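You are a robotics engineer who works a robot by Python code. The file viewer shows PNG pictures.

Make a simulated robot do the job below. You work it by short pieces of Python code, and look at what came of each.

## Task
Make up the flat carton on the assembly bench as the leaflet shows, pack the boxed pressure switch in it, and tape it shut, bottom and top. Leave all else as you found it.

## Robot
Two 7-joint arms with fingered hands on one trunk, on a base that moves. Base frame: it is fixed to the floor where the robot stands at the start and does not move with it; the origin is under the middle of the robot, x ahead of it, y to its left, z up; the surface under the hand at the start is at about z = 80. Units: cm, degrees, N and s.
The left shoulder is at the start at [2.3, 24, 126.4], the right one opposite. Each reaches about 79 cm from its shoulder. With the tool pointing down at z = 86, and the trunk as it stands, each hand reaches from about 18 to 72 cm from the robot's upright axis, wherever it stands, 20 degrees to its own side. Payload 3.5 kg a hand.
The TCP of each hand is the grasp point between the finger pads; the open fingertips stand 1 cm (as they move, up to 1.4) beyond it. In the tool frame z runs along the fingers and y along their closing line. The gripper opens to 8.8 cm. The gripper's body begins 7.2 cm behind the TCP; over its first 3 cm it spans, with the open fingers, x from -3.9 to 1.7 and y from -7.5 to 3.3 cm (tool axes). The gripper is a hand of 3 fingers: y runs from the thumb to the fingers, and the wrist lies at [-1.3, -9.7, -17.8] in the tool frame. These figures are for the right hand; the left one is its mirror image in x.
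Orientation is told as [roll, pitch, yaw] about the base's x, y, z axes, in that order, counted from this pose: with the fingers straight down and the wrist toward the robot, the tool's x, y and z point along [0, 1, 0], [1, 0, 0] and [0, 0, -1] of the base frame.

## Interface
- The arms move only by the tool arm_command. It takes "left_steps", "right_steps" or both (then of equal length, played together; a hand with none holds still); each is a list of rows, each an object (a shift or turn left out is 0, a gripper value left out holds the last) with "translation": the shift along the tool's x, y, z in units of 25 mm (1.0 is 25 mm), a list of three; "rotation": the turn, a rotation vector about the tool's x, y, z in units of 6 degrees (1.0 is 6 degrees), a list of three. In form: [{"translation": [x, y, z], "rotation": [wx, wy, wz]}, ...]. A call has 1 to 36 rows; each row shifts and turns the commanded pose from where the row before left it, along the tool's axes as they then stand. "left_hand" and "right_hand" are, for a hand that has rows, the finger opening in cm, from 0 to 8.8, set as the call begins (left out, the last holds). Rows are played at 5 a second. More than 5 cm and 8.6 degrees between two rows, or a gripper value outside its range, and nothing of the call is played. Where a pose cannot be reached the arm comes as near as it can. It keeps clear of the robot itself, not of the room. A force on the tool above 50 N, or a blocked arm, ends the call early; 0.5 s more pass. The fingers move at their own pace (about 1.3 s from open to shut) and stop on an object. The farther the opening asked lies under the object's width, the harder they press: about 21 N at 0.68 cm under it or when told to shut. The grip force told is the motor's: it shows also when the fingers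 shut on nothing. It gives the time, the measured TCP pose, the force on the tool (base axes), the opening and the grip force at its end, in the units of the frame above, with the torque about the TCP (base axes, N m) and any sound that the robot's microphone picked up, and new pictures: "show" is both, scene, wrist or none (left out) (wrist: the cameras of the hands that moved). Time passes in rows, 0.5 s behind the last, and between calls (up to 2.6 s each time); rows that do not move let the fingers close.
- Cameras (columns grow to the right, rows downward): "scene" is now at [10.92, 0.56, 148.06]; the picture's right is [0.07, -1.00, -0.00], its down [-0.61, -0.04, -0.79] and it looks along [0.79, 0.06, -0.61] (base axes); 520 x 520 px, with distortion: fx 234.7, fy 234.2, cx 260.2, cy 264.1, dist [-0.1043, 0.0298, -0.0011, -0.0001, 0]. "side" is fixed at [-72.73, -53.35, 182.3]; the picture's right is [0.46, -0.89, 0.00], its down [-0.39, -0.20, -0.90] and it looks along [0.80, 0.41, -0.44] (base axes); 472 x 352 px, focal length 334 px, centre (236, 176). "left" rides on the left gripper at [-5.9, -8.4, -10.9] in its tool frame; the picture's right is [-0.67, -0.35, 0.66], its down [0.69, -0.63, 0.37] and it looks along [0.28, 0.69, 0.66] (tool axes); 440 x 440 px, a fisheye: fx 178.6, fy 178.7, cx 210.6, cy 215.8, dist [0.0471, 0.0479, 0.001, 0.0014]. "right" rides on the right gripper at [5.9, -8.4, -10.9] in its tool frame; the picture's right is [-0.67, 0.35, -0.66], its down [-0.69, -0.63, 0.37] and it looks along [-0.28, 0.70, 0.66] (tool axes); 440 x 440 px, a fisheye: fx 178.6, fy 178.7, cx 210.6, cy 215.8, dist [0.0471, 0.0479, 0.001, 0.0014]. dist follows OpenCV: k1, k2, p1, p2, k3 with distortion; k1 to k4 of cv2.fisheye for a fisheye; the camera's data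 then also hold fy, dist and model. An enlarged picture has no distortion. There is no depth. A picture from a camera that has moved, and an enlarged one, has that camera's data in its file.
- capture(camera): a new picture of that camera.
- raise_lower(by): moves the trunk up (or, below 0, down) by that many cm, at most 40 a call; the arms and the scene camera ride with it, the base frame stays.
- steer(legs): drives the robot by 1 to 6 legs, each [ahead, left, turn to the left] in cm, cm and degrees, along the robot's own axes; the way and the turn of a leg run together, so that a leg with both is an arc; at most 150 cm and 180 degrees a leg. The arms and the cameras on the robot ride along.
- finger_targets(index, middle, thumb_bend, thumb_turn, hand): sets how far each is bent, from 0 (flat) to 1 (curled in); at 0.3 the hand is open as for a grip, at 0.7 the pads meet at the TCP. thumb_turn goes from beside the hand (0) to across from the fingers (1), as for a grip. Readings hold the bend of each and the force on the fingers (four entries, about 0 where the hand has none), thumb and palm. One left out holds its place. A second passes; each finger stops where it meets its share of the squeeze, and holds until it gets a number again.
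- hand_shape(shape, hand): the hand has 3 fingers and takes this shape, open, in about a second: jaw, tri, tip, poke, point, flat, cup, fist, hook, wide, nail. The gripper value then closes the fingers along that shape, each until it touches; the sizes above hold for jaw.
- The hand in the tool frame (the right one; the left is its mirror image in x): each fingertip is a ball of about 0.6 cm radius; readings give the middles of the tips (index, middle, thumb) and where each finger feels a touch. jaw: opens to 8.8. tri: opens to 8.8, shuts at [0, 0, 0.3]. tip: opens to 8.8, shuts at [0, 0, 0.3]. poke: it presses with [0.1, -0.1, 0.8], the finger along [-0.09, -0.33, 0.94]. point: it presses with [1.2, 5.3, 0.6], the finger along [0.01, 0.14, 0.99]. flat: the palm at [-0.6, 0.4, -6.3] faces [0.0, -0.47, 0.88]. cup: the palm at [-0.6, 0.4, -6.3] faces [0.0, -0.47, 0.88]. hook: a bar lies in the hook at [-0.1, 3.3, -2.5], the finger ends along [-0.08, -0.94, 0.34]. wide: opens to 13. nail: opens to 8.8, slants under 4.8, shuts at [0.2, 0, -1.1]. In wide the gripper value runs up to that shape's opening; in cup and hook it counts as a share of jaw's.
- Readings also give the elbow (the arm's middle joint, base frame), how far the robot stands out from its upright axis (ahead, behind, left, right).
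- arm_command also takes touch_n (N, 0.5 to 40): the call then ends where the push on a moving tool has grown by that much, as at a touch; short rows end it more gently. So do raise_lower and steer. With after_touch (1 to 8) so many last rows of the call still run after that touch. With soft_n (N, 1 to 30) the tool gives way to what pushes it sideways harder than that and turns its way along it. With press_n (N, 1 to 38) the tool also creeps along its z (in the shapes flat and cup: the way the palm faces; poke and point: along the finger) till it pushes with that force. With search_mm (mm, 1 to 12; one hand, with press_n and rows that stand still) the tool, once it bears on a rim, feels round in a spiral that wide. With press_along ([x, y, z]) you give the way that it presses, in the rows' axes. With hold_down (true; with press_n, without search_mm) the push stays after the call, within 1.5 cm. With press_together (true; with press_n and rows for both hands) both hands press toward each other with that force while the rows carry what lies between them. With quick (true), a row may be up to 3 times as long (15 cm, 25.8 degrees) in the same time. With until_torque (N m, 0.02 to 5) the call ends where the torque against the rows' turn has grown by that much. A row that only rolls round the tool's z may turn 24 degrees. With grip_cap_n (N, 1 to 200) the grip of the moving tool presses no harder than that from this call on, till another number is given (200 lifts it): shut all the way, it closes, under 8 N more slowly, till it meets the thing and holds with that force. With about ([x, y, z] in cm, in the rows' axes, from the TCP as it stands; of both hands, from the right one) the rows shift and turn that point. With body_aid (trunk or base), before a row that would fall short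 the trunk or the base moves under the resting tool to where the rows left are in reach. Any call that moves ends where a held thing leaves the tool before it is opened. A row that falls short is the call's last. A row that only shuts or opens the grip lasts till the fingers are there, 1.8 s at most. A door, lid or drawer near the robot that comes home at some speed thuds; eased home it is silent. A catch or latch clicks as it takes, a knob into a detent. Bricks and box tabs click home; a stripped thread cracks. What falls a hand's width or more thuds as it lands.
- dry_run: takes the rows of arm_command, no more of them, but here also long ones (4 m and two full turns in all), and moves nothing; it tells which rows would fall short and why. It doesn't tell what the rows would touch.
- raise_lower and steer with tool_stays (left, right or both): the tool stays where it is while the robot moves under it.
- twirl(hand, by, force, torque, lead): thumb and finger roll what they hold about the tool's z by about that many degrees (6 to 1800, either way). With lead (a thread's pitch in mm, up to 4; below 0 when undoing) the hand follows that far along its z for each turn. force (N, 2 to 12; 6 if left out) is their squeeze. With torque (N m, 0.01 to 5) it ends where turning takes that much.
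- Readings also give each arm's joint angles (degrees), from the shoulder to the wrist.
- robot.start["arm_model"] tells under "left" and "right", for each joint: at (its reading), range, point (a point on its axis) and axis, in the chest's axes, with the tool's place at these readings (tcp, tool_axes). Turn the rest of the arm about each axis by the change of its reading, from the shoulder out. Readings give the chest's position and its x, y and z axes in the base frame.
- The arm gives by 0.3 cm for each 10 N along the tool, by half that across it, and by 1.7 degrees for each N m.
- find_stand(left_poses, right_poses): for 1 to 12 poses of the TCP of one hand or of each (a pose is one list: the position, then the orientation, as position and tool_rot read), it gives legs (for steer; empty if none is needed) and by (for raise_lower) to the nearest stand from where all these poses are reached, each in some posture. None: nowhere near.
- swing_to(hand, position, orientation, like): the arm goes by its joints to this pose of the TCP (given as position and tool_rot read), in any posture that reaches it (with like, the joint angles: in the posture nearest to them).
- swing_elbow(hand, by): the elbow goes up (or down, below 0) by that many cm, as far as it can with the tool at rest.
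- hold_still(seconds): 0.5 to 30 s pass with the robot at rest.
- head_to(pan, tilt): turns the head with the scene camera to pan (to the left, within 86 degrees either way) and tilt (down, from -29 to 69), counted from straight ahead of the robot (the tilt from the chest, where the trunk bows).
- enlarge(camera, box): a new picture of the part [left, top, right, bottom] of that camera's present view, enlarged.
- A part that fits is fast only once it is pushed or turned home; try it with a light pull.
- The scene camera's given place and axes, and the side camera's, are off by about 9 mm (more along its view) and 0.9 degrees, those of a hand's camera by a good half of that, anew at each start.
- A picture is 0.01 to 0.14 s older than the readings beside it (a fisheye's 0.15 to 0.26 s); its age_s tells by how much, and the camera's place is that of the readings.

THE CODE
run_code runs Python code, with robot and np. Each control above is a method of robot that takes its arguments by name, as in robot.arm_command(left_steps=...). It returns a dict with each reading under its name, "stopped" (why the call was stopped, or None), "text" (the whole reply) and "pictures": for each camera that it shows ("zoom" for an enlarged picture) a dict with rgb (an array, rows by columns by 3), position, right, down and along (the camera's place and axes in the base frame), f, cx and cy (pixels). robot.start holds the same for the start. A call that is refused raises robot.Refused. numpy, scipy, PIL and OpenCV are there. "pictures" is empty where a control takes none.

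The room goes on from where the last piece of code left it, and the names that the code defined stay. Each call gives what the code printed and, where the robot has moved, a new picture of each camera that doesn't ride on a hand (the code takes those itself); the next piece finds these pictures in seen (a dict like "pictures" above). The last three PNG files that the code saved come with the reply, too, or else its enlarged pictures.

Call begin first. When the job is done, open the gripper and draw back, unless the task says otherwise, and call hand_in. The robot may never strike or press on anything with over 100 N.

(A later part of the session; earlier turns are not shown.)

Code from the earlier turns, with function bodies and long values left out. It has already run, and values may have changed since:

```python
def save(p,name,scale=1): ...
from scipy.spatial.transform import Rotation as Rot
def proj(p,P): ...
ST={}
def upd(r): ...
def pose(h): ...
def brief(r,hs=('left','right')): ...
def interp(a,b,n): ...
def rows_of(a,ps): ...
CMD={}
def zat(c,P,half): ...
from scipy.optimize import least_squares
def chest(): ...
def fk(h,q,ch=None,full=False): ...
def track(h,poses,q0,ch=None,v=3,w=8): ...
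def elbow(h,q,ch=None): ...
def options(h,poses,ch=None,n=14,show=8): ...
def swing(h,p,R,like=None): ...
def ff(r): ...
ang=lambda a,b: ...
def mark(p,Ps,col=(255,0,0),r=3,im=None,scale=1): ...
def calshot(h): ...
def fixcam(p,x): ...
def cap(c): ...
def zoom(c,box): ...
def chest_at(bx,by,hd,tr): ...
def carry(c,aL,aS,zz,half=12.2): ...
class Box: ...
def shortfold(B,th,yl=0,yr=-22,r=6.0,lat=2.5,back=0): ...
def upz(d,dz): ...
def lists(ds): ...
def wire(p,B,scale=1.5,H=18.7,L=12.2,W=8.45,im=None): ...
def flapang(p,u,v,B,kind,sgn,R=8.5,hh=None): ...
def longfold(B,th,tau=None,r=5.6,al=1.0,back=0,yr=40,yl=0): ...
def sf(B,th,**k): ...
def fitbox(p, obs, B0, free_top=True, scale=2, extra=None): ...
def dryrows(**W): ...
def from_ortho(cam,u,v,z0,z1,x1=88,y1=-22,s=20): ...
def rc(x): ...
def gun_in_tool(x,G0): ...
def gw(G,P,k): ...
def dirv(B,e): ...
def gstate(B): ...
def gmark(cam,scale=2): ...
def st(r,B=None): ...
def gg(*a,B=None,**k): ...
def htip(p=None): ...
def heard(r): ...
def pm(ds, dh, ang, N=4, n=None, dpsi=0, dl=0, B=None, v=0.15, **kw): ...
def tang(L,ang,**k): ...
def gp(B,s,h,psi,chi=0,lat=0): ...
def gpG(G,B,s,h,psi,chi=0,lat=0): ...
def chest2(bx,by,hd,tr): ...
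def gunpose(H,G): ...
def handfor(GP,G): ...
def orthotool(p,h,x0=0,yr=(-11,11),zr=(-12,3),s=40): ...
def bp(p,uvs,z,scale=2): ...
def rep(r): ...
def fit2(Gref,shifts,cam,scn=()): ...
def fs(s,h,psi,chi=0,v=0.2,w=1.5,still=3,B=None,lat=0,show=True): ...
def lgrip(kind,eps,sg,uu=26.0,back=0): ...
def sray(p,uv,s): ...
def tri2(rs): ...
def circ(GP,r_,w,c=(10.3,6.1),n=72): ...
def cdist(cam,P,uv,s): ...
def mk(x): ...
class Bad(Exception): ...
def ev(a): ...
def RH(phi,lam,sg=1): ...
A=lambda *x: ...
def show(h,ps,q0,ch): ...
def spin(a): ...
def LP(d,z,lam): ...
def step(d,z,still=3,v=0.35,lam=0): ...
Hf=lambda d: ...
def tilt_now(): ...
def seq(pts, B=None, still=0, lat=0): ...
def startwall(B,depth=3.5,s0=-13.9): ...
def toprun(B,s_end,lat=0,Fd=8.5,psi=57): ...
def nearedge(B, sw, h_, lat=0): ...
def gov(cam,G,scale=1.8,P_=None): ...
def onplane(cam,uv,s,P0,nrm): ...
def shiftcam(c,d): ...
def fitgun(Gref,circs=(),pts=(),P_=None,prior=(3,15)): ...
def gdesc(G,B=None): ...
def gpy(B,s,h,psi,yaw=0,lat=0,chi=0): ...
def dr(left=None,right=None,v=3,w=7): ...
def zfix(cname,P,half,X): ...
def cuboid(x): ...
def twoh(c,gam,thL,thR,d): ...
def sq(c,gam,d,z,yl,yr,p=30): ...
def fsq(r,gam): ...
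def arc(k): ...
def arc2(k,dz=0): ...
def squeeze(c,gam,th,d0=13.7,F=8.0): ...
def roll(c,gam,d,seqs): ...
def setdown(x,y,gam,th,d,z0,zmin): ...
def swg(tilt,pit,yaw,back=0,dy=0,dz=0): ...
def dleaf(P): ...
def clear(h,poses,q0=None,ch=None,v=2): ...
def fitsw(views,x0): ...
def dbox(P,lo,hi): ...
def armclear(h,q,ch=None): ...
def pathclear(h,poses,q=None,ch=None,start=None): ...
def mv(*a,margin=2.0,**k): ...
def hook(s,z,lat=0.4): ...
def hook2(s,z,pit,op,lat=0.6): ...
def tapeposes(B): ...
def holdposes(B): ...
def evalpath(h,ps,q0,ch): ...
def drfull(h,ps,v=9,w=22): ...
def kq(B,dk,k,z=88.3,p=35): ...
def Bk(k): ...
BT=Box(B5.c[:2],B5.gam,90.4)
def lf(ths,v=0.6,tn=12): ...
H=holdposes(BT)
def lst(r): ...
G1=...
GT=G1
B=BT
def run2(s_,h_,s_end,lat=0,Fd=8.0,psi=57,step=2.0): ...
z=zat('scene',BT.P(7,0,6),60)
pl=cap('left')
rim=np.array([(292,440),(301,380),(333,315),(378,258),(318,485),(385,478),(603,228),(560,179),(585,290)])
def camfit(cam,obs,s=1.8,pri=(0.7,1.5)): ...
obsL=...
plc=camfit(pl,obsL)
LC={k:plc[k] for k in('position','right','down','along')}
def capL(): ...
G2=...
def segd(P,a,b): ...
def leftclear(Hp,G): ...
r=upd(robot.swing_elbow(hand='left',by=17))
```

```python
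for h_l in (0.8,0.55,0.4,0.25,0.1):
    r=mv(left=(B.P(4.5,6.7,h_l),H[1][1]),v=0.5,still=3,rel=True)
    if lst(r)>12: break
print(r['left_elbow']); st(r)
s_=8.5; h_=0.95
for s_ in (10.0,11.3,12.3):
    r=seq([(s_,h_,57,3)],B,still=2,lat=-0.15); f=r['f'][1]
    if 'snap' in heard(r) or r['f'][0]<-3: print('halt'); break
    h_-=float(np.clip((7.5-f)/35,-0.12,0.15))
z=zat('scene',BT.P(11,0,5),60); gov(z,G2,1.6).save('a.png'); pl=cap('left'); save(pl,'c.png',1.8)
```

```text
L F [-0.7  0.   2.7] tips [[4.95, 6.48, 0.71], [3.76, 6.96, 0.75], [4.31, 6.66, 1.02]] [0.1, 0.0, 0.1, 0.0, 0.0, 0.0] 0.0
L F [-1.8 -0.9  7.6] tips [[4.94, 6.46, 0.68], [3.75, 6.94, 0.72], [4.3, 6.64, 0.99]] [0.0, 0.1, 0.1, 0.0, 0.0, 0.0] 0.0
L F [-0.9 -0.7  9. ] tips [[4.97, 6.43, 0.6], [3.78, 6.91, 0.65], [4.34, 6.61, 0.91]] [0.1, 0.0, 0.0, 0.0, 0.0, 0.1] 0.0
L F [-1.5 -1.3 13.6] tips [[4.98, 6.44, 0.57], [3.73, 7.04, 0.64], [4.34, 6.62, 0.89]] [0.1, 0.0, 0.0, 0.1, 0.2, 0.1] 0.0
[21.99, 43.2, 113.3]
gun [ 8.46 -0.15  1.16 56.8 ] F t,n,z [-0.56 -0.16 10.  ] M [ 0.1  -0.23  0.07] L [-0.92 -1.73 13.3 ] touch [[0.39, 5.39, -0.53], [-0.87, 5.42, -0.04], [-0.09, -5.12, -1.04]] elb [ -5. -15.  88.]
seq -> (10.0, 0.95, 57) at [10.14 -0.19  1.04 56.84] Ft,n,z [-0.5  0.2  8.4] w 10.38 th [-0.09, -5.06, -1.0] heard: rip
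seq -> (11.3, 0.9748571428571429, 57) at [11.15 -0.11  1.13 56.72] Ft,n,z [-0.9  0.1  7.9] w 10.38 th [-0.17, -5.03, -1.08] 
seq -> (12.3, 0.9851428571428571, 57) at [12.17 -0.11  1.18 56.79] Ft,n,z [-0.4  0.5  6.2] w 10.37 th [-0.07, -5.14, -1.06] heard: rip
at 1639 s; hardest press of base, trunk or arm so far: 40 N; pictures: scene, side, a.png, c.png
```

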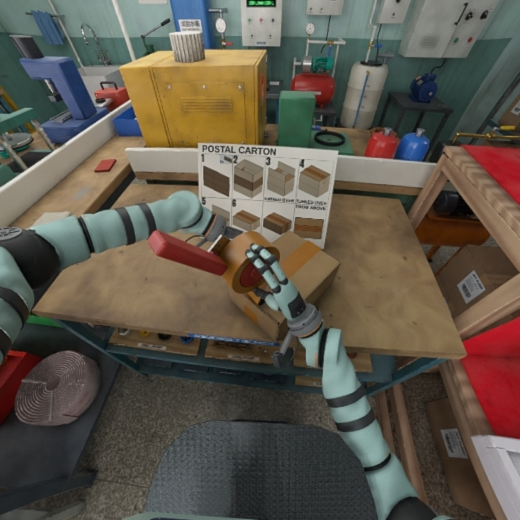

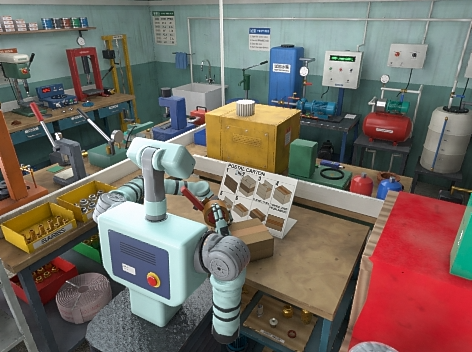

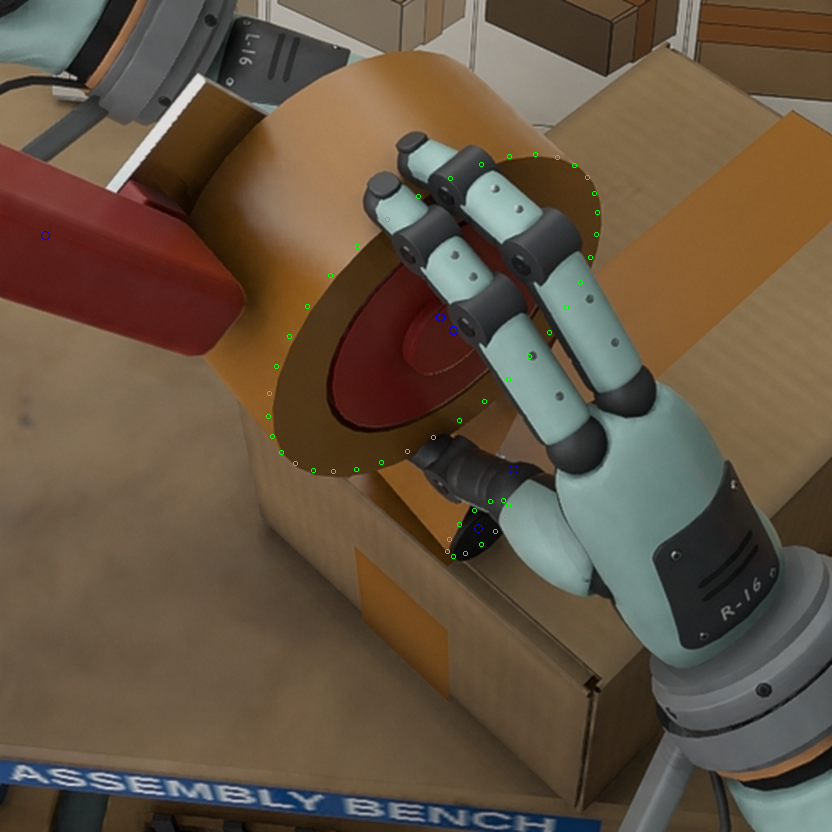

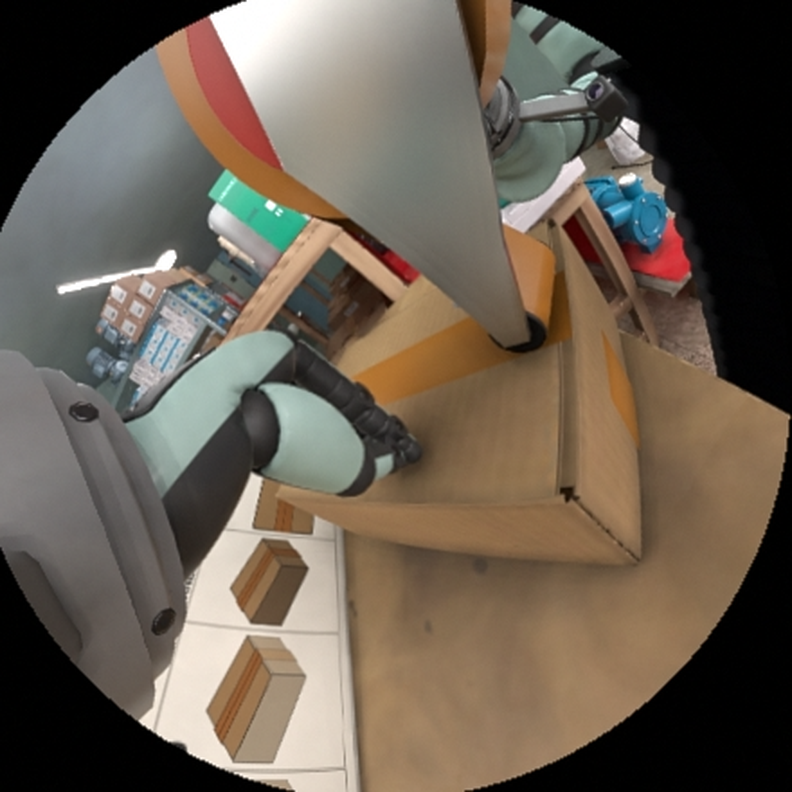

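```python
r=seq([(12.85,0.97,57,2)],B,still=2,lat=-0.15)
r=seq([(12.85,1.7,57,3)],B,still=2,lat=-0.15)
z=zat('scene',BT.P(12,0,5),60); pl=cap('left'); pr=cap('right')
obsL=[(B.P(12.0,8.5,-0.1),(569,495)),(B.P(12.0,-8.6,-0.1),(552,223)),(B.P(12.1,8.55,-10.45),(641,562)),(B.P(-11.9,8.5,0),(278,494))]
plc=camfit(pl,obsL); LC={k:plc[k] for k in('position','right','down','along')}
def lov(p,G,scale=1.8):
    GP=gunpose(pose('right'),G)
    im=mark(p,np.r_[circ(GP,1.25,2.65,c=(0,0),n=12),circ(GP,1.25,-2.65,c=(0,0),n=12),circ(GP,5.35,2.45,n=36)],scale=scale,r=2,col=(0,255,0))
    return mark(p,[GP[0]+GP[1]@np.array(k) for k in([1.08,2.55,2.6],[1.08,2.55,-2.6],[18.2,2.2,2.85])],scale=scale,r=3,col=(0,0,255),im=im)
gov(z,G2,1.6).save('a.png'); lov(plc,G2).save('c.png'); gov(pr,G2).save('b.png')
```

```text
seq -> (12.85, 0.97, 57) at [12.67 -0.27  1.15 56.74] Ft,n,z [-0.3  0.2  8.2] w 10.37 th [-0.02, -5.04, -1.02] 
seq -> (12.85, 1.7, 57) at [12.81 -0.14  1.72 57.3 ] Ft,n,z [-0.1 -0.1  0.3] w 10.28 th [0.08, -5.32, -1.09] 
cam [ 0.44 -0.28  0.6  -0.41 -0.19 -1.1 ] res [-0. -0.  1. -1. -1.  0.  0.  1.]
at 1641 s; hardest press of base, trunk or arm so far: 40 N; pictures: scene, side, a.png, c.png, b.png
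```

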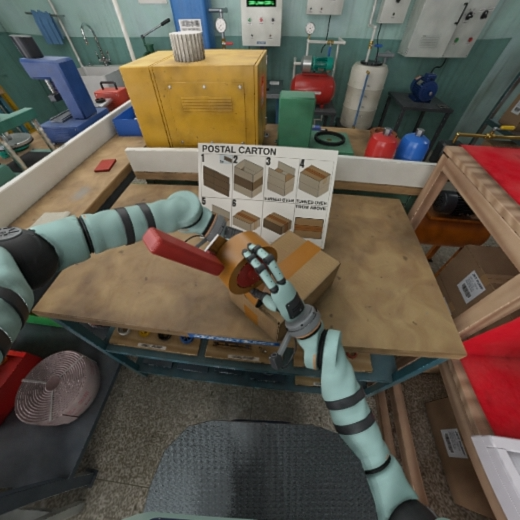

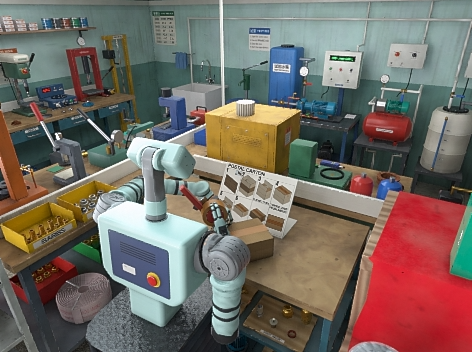

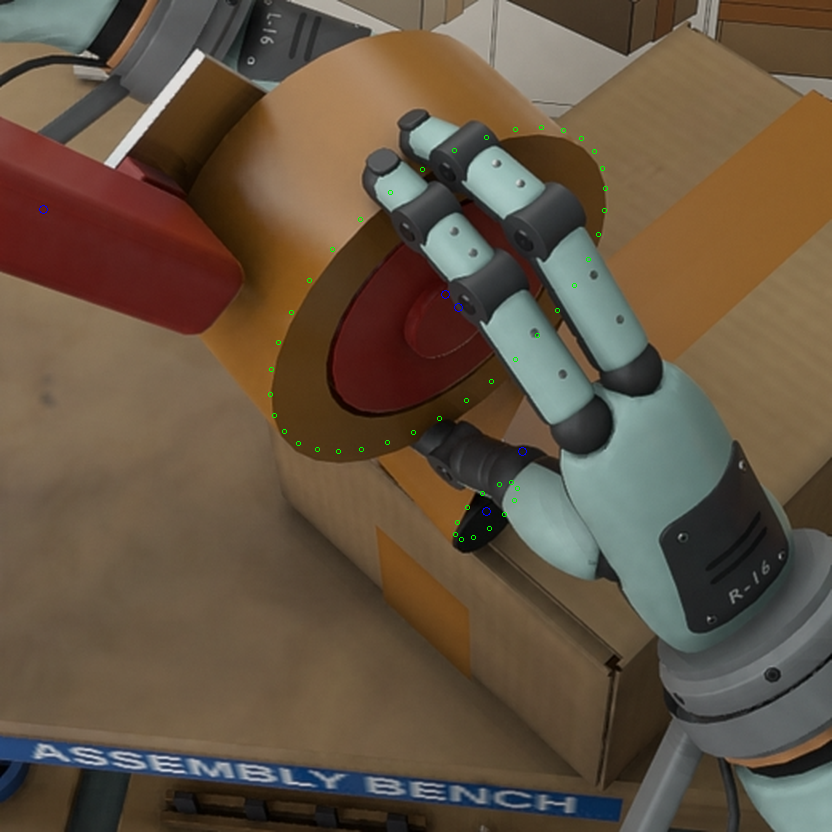

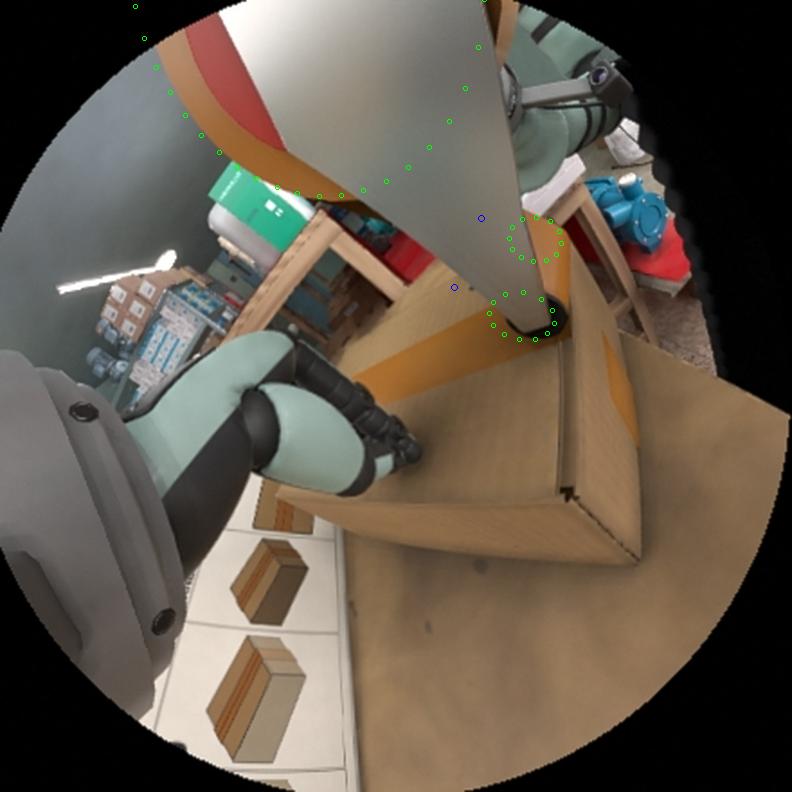

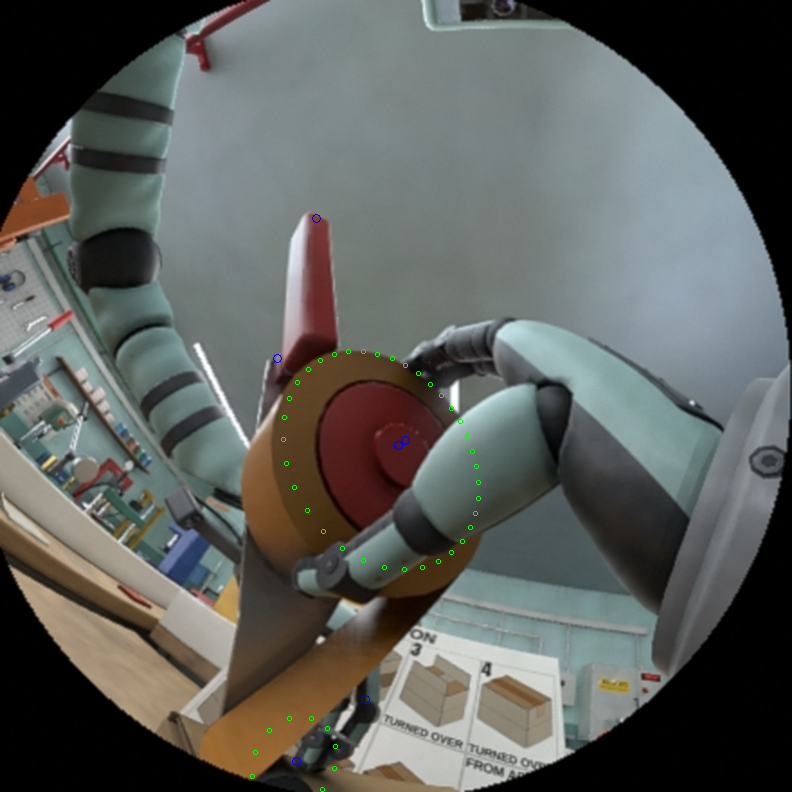

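```python
rim=np.array([(272,395),(284,335),(330,260),(285,440),(340,462),(400,447),(606,200),(560,137),(592,255)])
G3=fitgun(G2,circs=[(z,rim,1.6,3)],pts=[(z,'roller',np.array([483,522]),1.6,2),(plc,np.array([0,0,2.65]),np.array([536,311]),1.8,4)],prior=(0.6,5)); gdesc(G3)
GT=G3; print(gstate(B))
def sq(pts,still=2,lat=0.0,tn=None):
    # pts: (s,h,psi,yaw,nrows)
    cur=CMD.get('right') or pose('right'); out=[]; a=cur
    for s,h,psi,yw,n in pts:
        b=gpy(B,s,h,psi,yw,lat); out+=interp(a,b,n); a=b
    kw={} if tn is None else {'touch_n':tn}
    r=upd(robot.arm_command(right_steps=rows_of(cur,out)+[{}]*still,**kw)); r['bad']=bool(r['stopped']) or 'out of reach' in r['text']
    if r['bad']: CMD.clear(); raise Bad(r['stopped'] or 'short')
    CMD['right']=a; F=np.array(r.get('right_mean force',r['right_force']))+[0,0,4.3]; r['f']=np.array([F@B.t,F[2]]); FL=np.array(r['left_force'])
    print('->',np.round(pts[-1][:4],2),'at',np.round(gstate(B),2),'Ft,n,z',np.round([F@B.t,F@B.n,F[2]],1),'L',np.round([FL@B.t,FL[2]],1),'w',r['right_gripper_width'],'th',r.get('right_touch',[0,0,0])[2],heard(r)); return r
P_=[gpy(B,12.6,1.5,52,-6),gpy(B,13.4,0.9,40,-5),gpy(B,13.8,0.2,25,-4),gpy(B,13.9,-0.5,10,-3),gpy(B,13.2,-5,10,-3),gpy(B,13.2,-5,50,-3)]
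print(drfull('right',P_,3,8),pathclear('right',P_)[0]); print([leftclear(p,GT) for p in P_])
```

```text
dx [ 0.39 -0.05 -0.18  0.72  0.06  0.94] res [ 0.3  0.3  0.3  0.1  0.3  0.   0.5  0.4  0.1 -0.1  0.4 -1.   0.2]
roller [11.9  -0.33  2.08] ends [12.22 -2.96  2.1 ] [11.57  2.3   2.07] psi 55.2 w(t,n,z) [-0.12  0.99 -0.01] roll in tool [-0.66  0.27  1.31] w in tool [-0.17 -0.04  0.98]
[11.9  -0.33  2.08 55.24]
(14, 'every row is in reach') (np.float64(2.6), 'bench', array([ -7., -16.,  88.]))
[(np.float64(8.8), 'upper'), (np.float64(4.0), 'upper'), (np.float64(3.7), 'upper'), (np.float64(8.8), 'cam-plate'), (np.float64(7.8), 'cam-plate'), (np.float64(7.5), 'cam')]
at 1641 s; hardest press of base, trunk or arm so far: 40 N; pictures: scene, side
```

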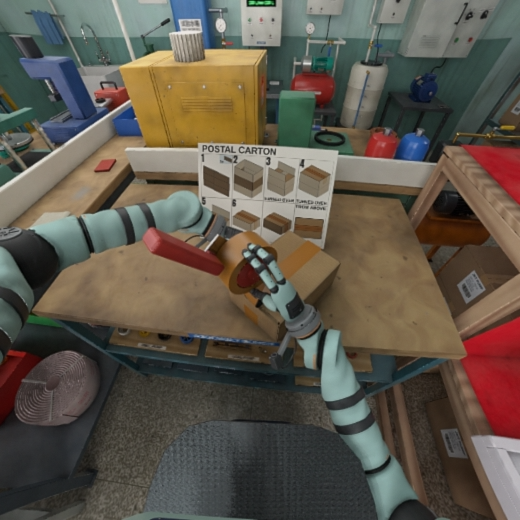

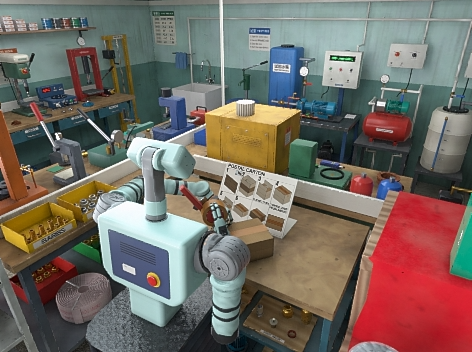

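```python
CMD.pop('right',None)
for p in [(12.7,2.0,52,-6,3),(13.45,1.55,42,-5,3),(13.9,0.8,32,-4,3),(14.1,0.1,22,-3,3),(14.1,-0.6,12,-3,3)]:
    r=sq([p],lat=-0.2)
    if np.linalg.norm(np.array(r['right_mean force'])+[0,0,4.3])>2.5 or 'snap' in heard(r): print('halt'); break
z=zat('scene',BT.P(16,0,2),60); pl=capL(); pr=cap('right')
gov(z,GT,1.6).save('a.png'); lov(pl,GT).save('c.png'); gov(pr,GT).save('b.png')
```

```text
-> [12.7  2.  52.  -6. ] at [12.66 -0.26  1.96 52.15] Ft,n,z [0.2 0.  0.3] L [ 0.3 13.6] w 10.31 th [-0.13, -5.35, -1.06] 
-> [13.45  1.55 42.   -5.  ] at [13.37 -0.2   1.56 42.18] Ft,n,z [ 0.2 -0.1  0.1] L [-1.5 13.8] w 10.41 th [0.01, -5.28, -1.11] 
-> [13.9  0.8 32.  -4. ] at [13.89 -0.25  0.78 32.12] Ft,n,z [ 0.6 -0.3 -0.1] L [-0.9 14.7] w 10.42 th [-0.01, -5.19, -1.16] 
-> [14.1  0.1 22.  -3. ] at [14.15 -0.22  0.11 22.13] Ft,n,z [0.1 0.  0. ] L [-1.  14.4] w 10.42 th [0.05, -5.12, -1.06] 
-> [14.1 -0.6 12.  -3. ] at [14.11 -0.21 -0.7  11.9 ] Ft,n,z [ 0.3  0.  -0. ] L [-0.3 13.7] w 10.42 th [0.1, -5.2, -0.99]
at 1647 s; hardest press of base, trunk or arm so far: 40 N; pictures: scene, side, a.png, c.png, b.png
```

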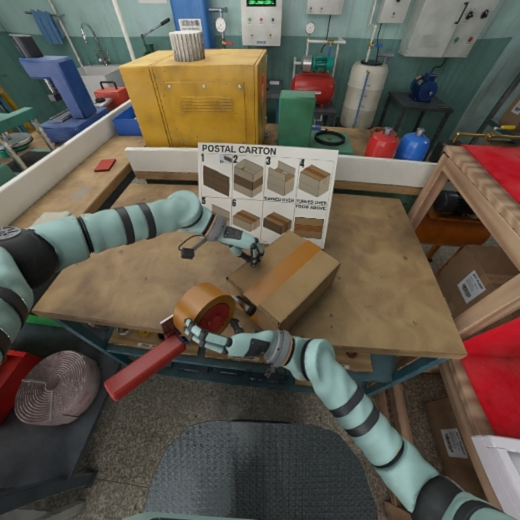

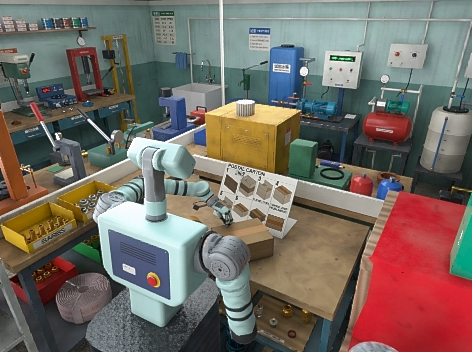

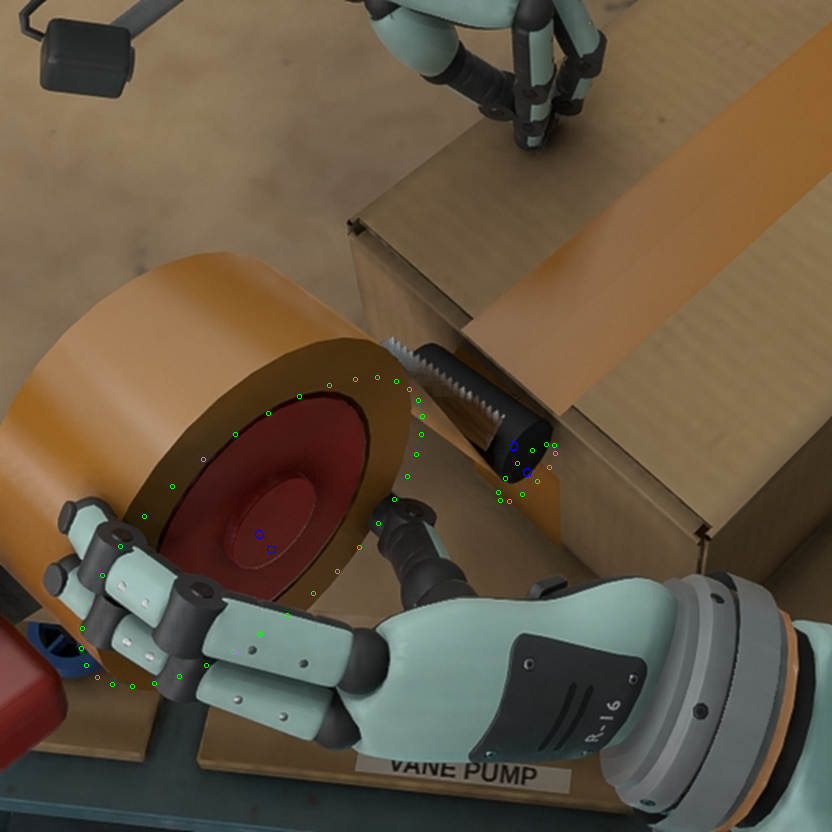

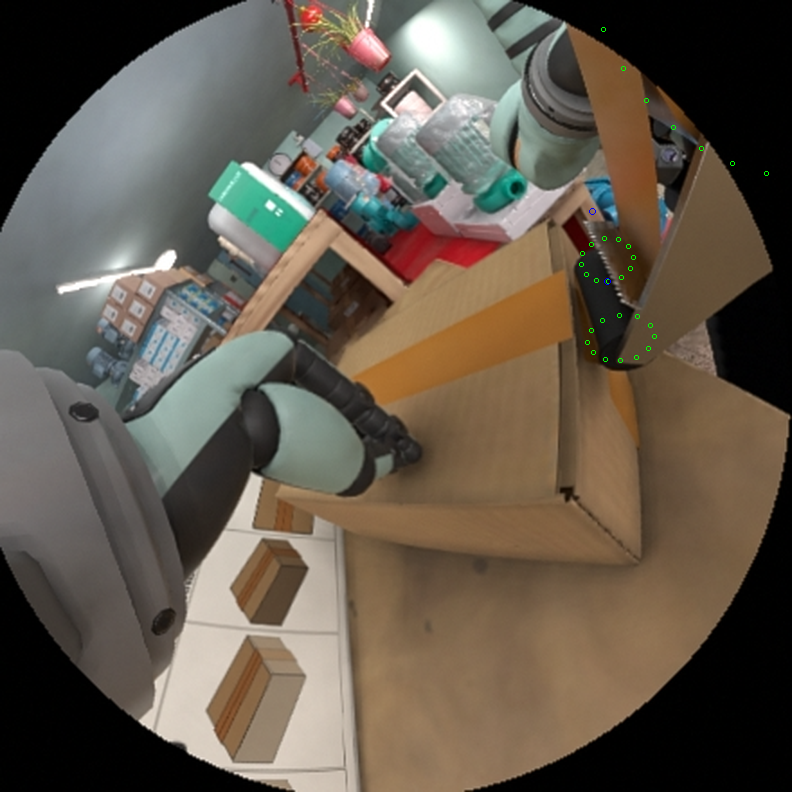

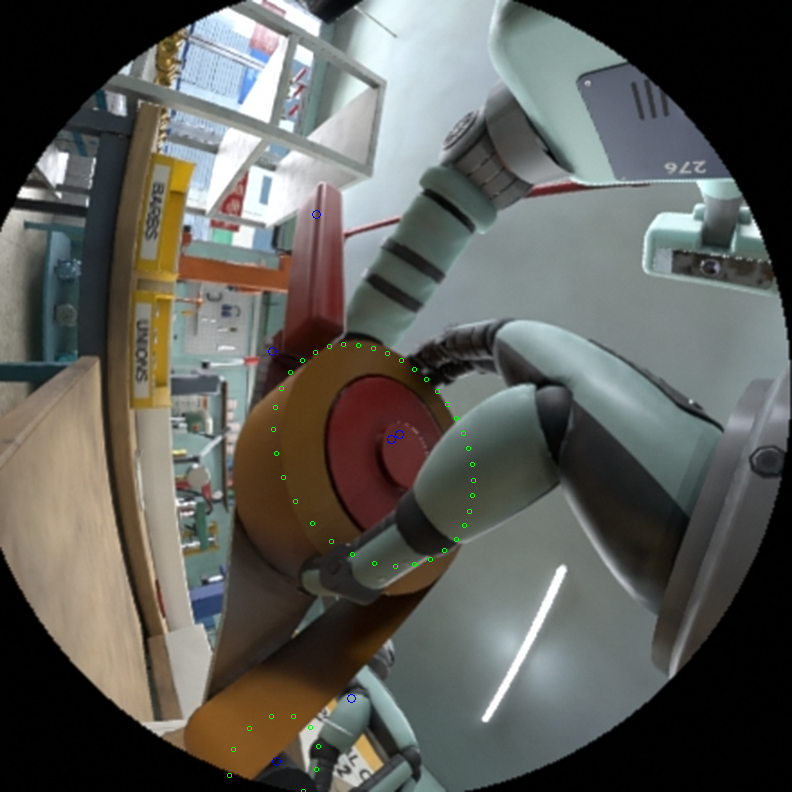

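```python
rim=np.array([(350,339),(290,352),(230,388),(180,432),(130,495),(403,372),(411,410),(396,478),(310,608)])
G4=fitgun(G3,circs=[(z,rim,1.6,3)],pts=[(z,'roller',np.array([524,450]),1.6,2),(z,'btip',np.array([505,417]),1.6,3),(z,np.array([1.07,2.47,2.6]),np.array([388,340]),1.6,4),(z,'knob',np.array([274,523]),1.6,3),
   (pl,'btip',np.array([586,223]),1.8,4),(pl,np.array([1.07,2.47,2.6]),np.array([630,305]),1.8,6)],prior=(1,10)); gdesc(G3); gdesc(G4)
gov(z,G4,1.6).save('a.png'); lov(pl,G4).save('c.png'); rep(ST)
```

```text
dx [-0.01 -0.22  0.56  8.71  5.96 -0.46] res [ 0.7  0.8  0.5  0.3  1.3  0.3  0.8  0.7  0.7  0.7  0.4  0.   0.6  0.2 -0.7  0.1  1.  -0.1 -0.1 -0.6  0.3]
roller [14.11 -0.21 -0.7 ] ends [14.26 -2.85 -0.7 ] [13.97  2.44 -0.69] psi 11.9 w(t,n,z) [-0.06  1.    0.  ] roll in tool [-0.66  0.27  1.31] w in tool [-0.17 -0.04  0.98]
roller [14.01  0.34 -0.9 ] ends [13.8  -2.28 -0.57] [14.21  2.97 -1.23] psi 11.8 w(t,n,z) [ 0.08  0.99 -0.12] roll in tool [-0.56  0.05  1.72] w in tool [ 0.01 -0.04  1.  ]
w 10.42 [6.4, 8.1, 0.0, 0.0, 17.4, 0.1] tips [[0.5, 5.61, -0.33], [-0.86, 5.6, 0.04], [0.08, -5.65, -0.22]] touch [[0.42, 5.3, -0.68], [-0.79, 5.29, -0.11], [0.1, -5.2, -0.99]] F [0.3, -0.7, -3.1] [22.13, 17.87, 97.26]
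at 1647 s; hardest press of base, trunk or arm so far: 40 N; pictures: a.png, c.png
```

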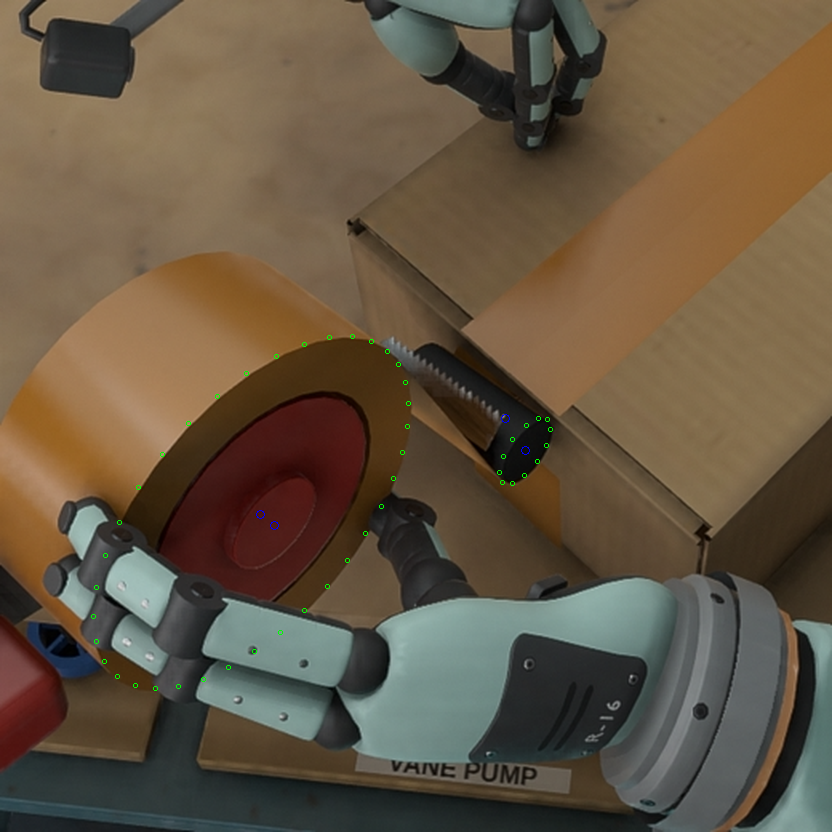

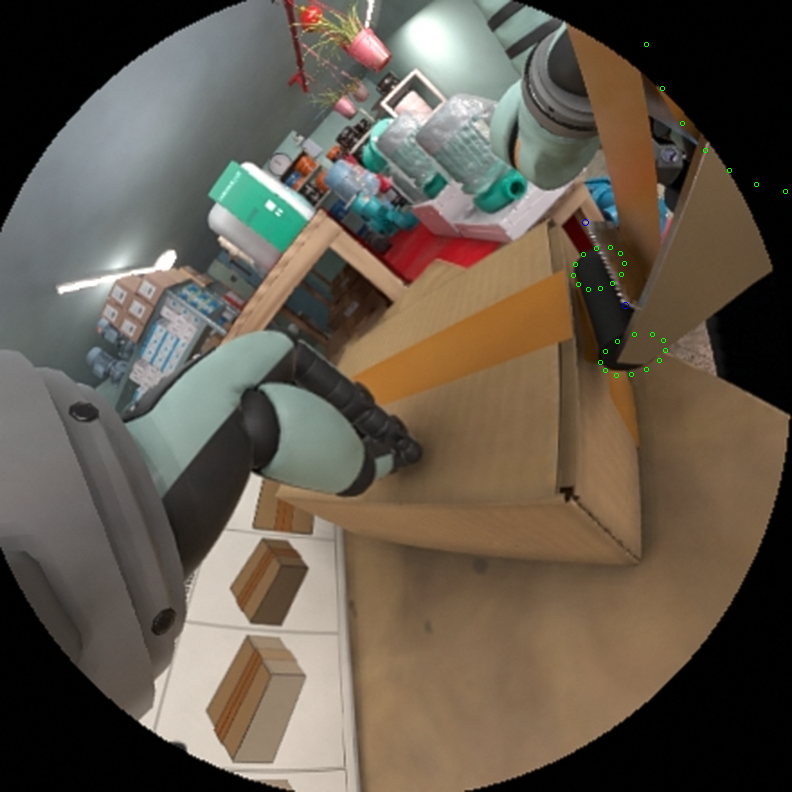

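```python
GT=G4
r=sq([(13.9,-0.9,12,-3,3)],lat=-0.1)
def tap(s_,h,psi=12,yw=-3,F=4.3,lat=-0.1,smin=12.2):
    for i in range(8):
        r=sq([(s_,h,psi,yw,1)],still=2,lat=lat); f=r['f'][0]
        if f>F or 'snap' in heard(r) or s_<=smin: break
        s_-=0.25 if f<0.6 else float(np.clip((F+0.5-f)/14,0.07,0.25))
    return s_,r
s_,r=tap(13.55,-0.9)
z=zat('scene',BT.P(15,0,0),50); pl=capL()
gov(z,GT,1.6).save('a.png'); lov(pl,GT).save('c.png')
```

```text
-> [13.9 -0.9 12.  -3. ] at [13.94 -0.2  -0.85 12.05] Ft,n,z [ 0.5 -0.2  0.3] L [ 0.3 14.2] w 10.41 th [0.1, -5.21, -0.97] 
-> [13.55 -0.9  12.   -3.  ] at [13.48 -0.02 -0.97 12.15] Ft,n,z [ 0.5 -0.2  0.2] L [-0.7 13.6] w 10.4 th [0.03, -5.18, -1.02] 
-> [13.3 -0.9 12.  -3. ] at [13.38  0.05 -1.07 12.34] Ft,n,z [2.7 0.3 0.1] L [-1.7 14.5] w 10.4 th [0.09, -5.2, -1.07] 
-> [13.15 -0.9  12.   -3.  ] at [13.29 -0.14 -1.07 12.44] Ft,n,z [3.2 0.4 0.4] L [-0.9 13.9] w 10.4 th [0.07, -5.2, -1.01] 
-> [13.04 -0.9  12.   -3.  ] at [13.13 -0.05 -0.94 12.44] Ft,n,z [ 2.8 -0.2  0.2] L [-1.3 13.7] w 10.4 th [0.2, -5.18, -0.9] 
-> [12.89 -0.9  12.   -3.  ] at [13.16 -0.07 -1.01 12.64] Ft,n,z [ 4.1 -0.2  0.3] L [-2.1 14. ] w 10.4 th [0.1, -5.09, -0.9] heard: rip
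-> [12.82 -0.9  12.   -3.  ] at [12.88 -0.06 -1.   12.64] Ft,n,z [4.6 0.1 0.3] L [-1.6 12.3] w 10.39 th [0.03, -5.07, -0.93]
at 1653 s; hardest press of base, trunk or arm so far: 40 N; pictures: scene, side, a.png, c.png
```

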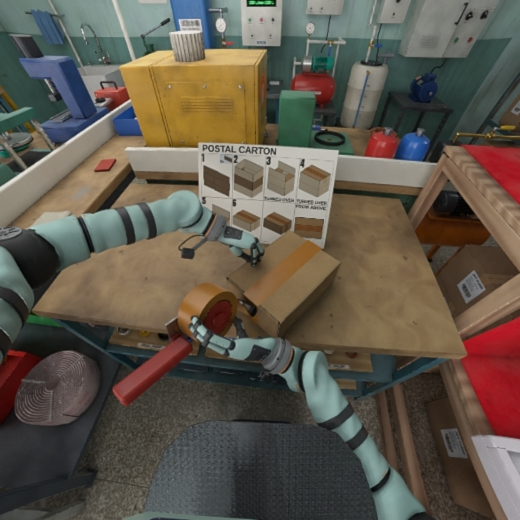

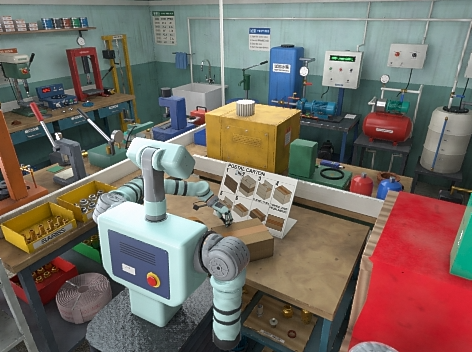

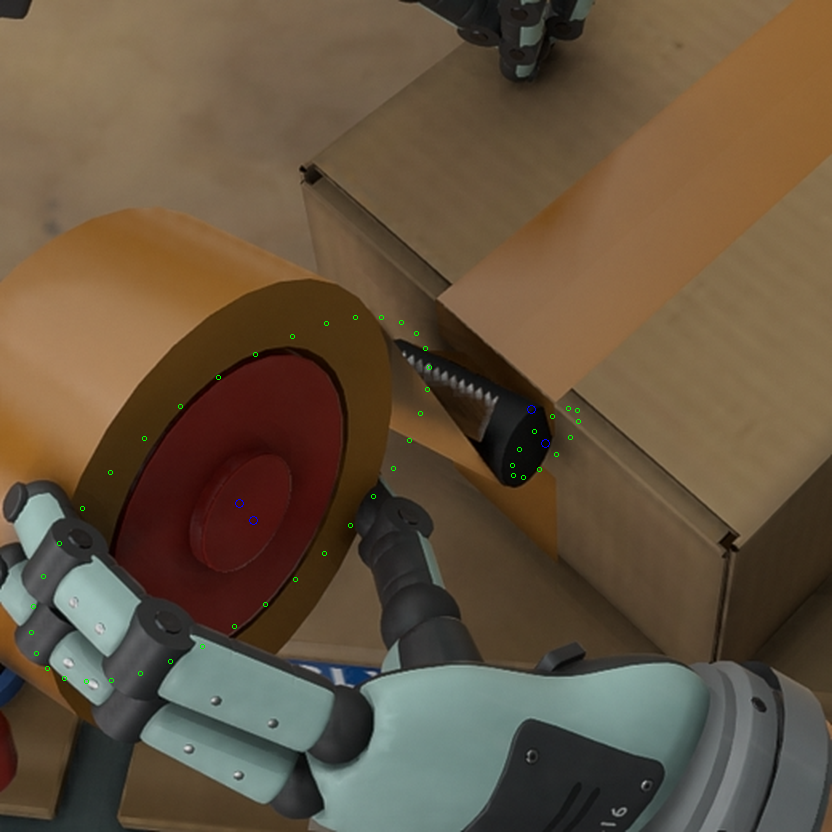

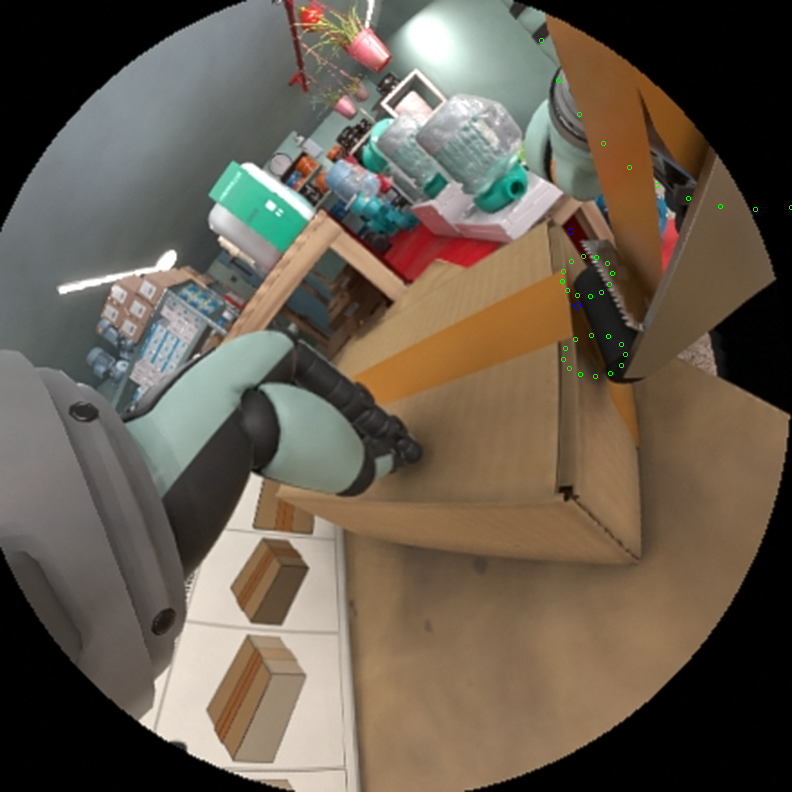

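```python
for h_ in (-1.8,-2.7):
    r=sq([(s_,h_,12,-3,2)],lat=-0.1); f=r['f'][0]
    if 'snap' in heard(r): print('SNAP'); break
    if f<4.0: s_,r=tap(s_-0.08,h_,F=4.1)
rep(r)
z=zat('scene',BT.P(15,0,-1),50); pl=capL()
gov(z,GT,1.6).save('a.png'); lov(pl,GT).save('c.png'); save(cap('right'),'b.png',1.8)
```

```text
-> [12.82 -1.8  12.   -3.  ] at [12.96  0.   -1.91 12.65] Ft,n,z [4.6 0.4 0.7] L [-2.4 13.8] w 10.33 th [0.05, -5.11, -0.91] heard: rip
-> [12.82 -2.7  12.   -3.  ] at [13.02  0.01 -2.7  12.64] Ft,n,z [5.1 0.  0.6] L [-2.4 14. ] w 10.34 th [0.01, -5.13, -0.94] 
w 10.34 [6.6, 9.4, 0.0, 0.1, 15.6, 0.0] tips [[0.69, 5.73, -0.35], [-0.86, 5.63, 0.04], [0.04, -5.63, -0.24]] touch [[0.64, 5.26, -0.64], [-0.82, 5.31, -0.02], [0.01, -5.13, -0.94]] F [-4.1, 2.9, -3.5] [22.74, 17.18, 95.41]
at 1655 s; hardest press of base, trunk or arm so far: 40 N; pictures: scene, side, a.png, c.png, b.png
```

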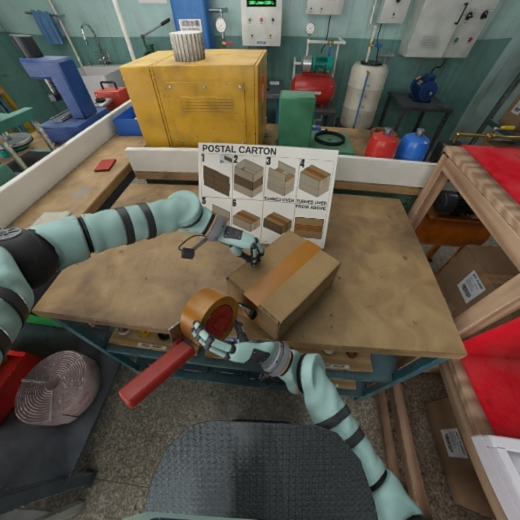

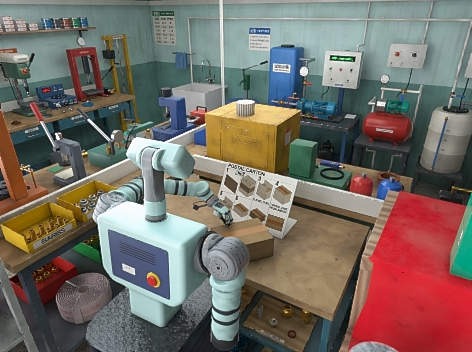

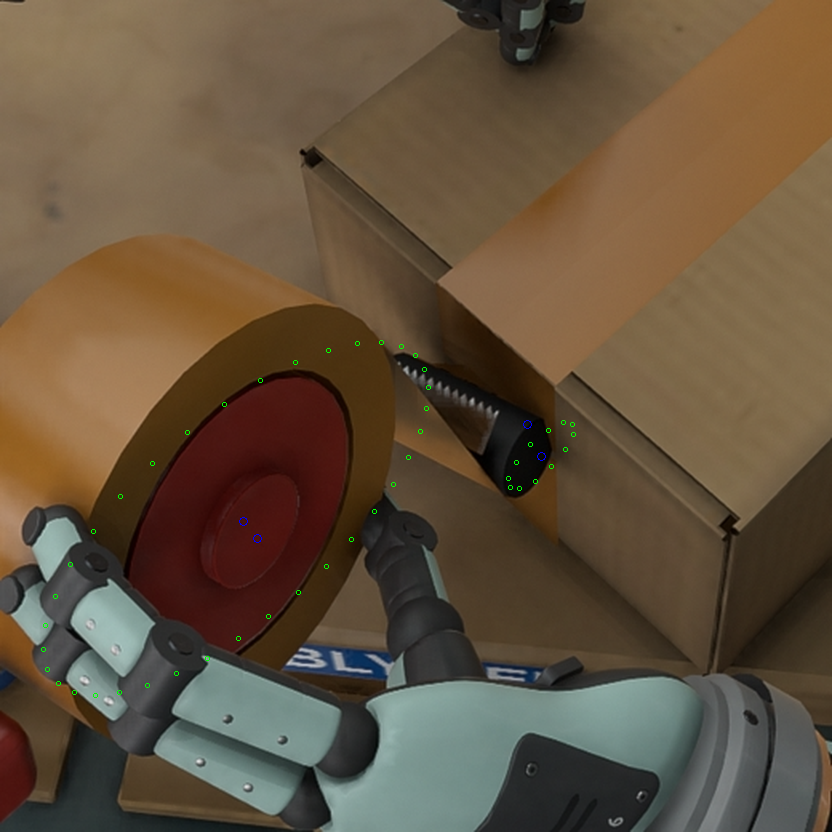

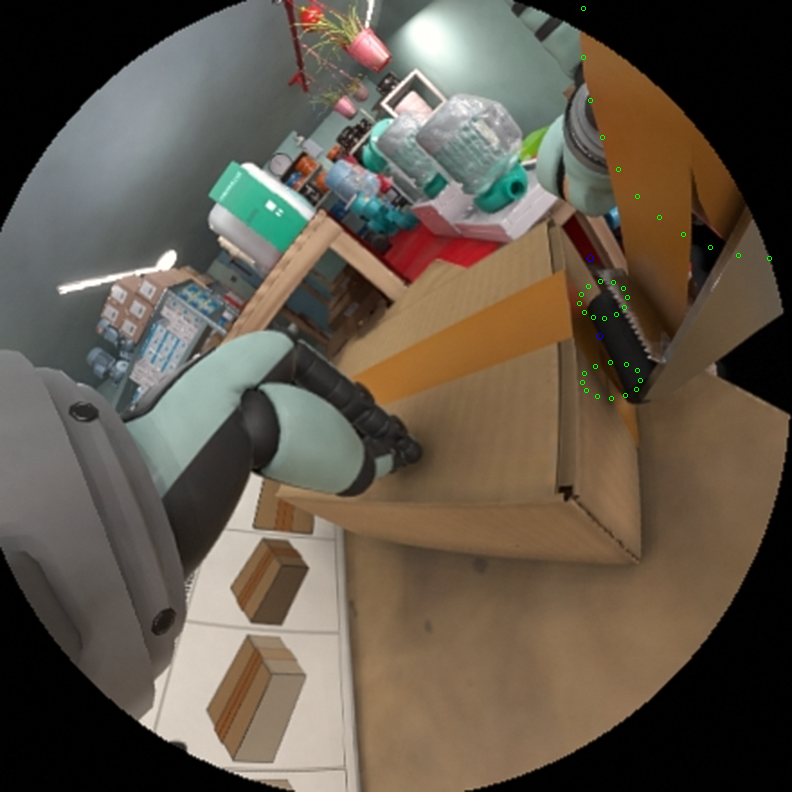

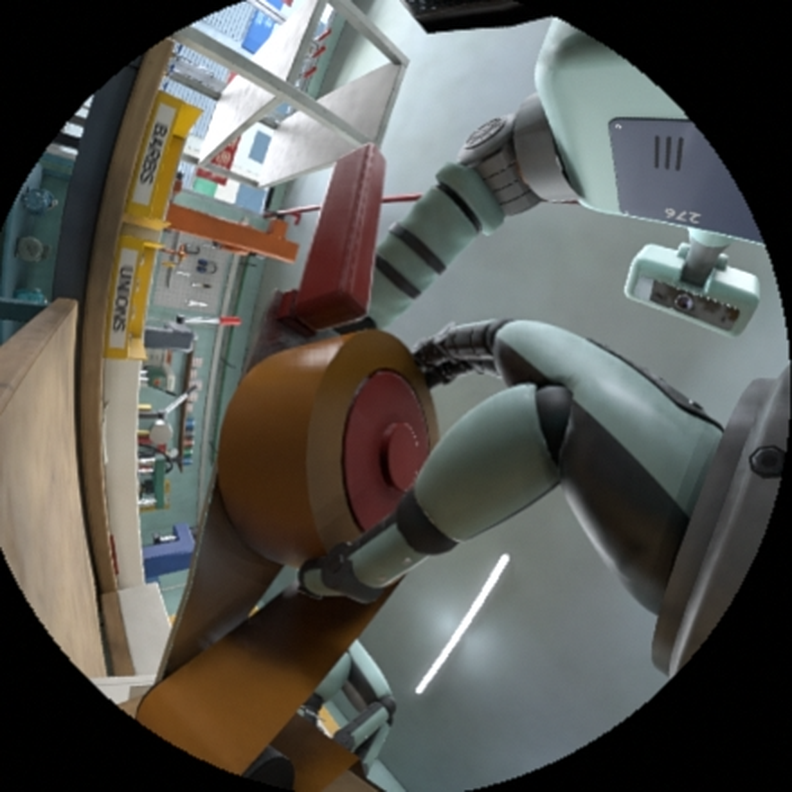

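```python
s_+=0.03
for h_ in (-3.7,-4.7):
    r=sq([(s_,h_,12,-3,2)],lat=-0.1); f=r['f'][0]
    if 'snap' in heard(r): print('SNAP'); break
    if f<4.0: s_,r=tap(s_-0.06,h_,F=4.1)
rep(r)
z=zat('scene',BT.P(15,0,-2),50); pl=capL()
gov(z,GT,1.6).save('a.png'); lov(pl,GT).save('c.png')
```

```text
-> [12.85 -3.7  12.   -3.  ] at [12.94 -0.01 -3.72 12.64] Ft,n,z [ 3.8 -0.1  0.1] L [-1.1 14.1] w 10.35 th [0.0, -5.05, -0.85] heard: rip
-> [12.79 -3.7  12.   -3.  ] at [12.93 -0.   -3.72 12.64] Ft,n,z [ 3.7 -0.1 -0.4] L [-2.  13.5] w 10.35 th [0.08, -5.11, -0.79] 
-> [12.72 -3.7  12.   -3.  ] at [12.94 -0.14 -3.76 12.65] Ft,n,z [ 3.6 -0.3  0.4] L [-1.5 12.9] w 10.34 th [0.03, -5.16, -1.03] 
-> [12.65 -3.7  12.   -3.  ] at [12.78 -0.1  -3.78 12.65] Ft,n,z [4.5 0.2 0. ] L [-2.  13.1] w 10.34 th [0.07, -5.05, -0.87] 
-> [12.65 -4.7  12.   -3.  ] at [12.78 -0.04 -4.83 12.65] Ft,n,z [ 3.8 -0.7  0.2] L [-2.5 14. ] w 10.34 th [0.09, -5.03, -0.89] heard: snap, rip
SNAP
w 10.34 [6.8, 9.1, 0.0, 0.0, 16.1, 0.0] tips [[0.69, 5.73, -0.35], [-0.86, 5.63, 0.04], [0.2, -5.6, -0.21]] touch [[0.59, 5.29, -0.78], [-0.83, 5.3, -0.03], [0.09, -5.03, -0.89]] F [-3.1, 3.1, -4.4] [22.9, 17.01, 93.28]
at 1659 s; hardest press of base, trunk or arm so far: 40 N; pictures: scene, side, a.png, c.png
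```

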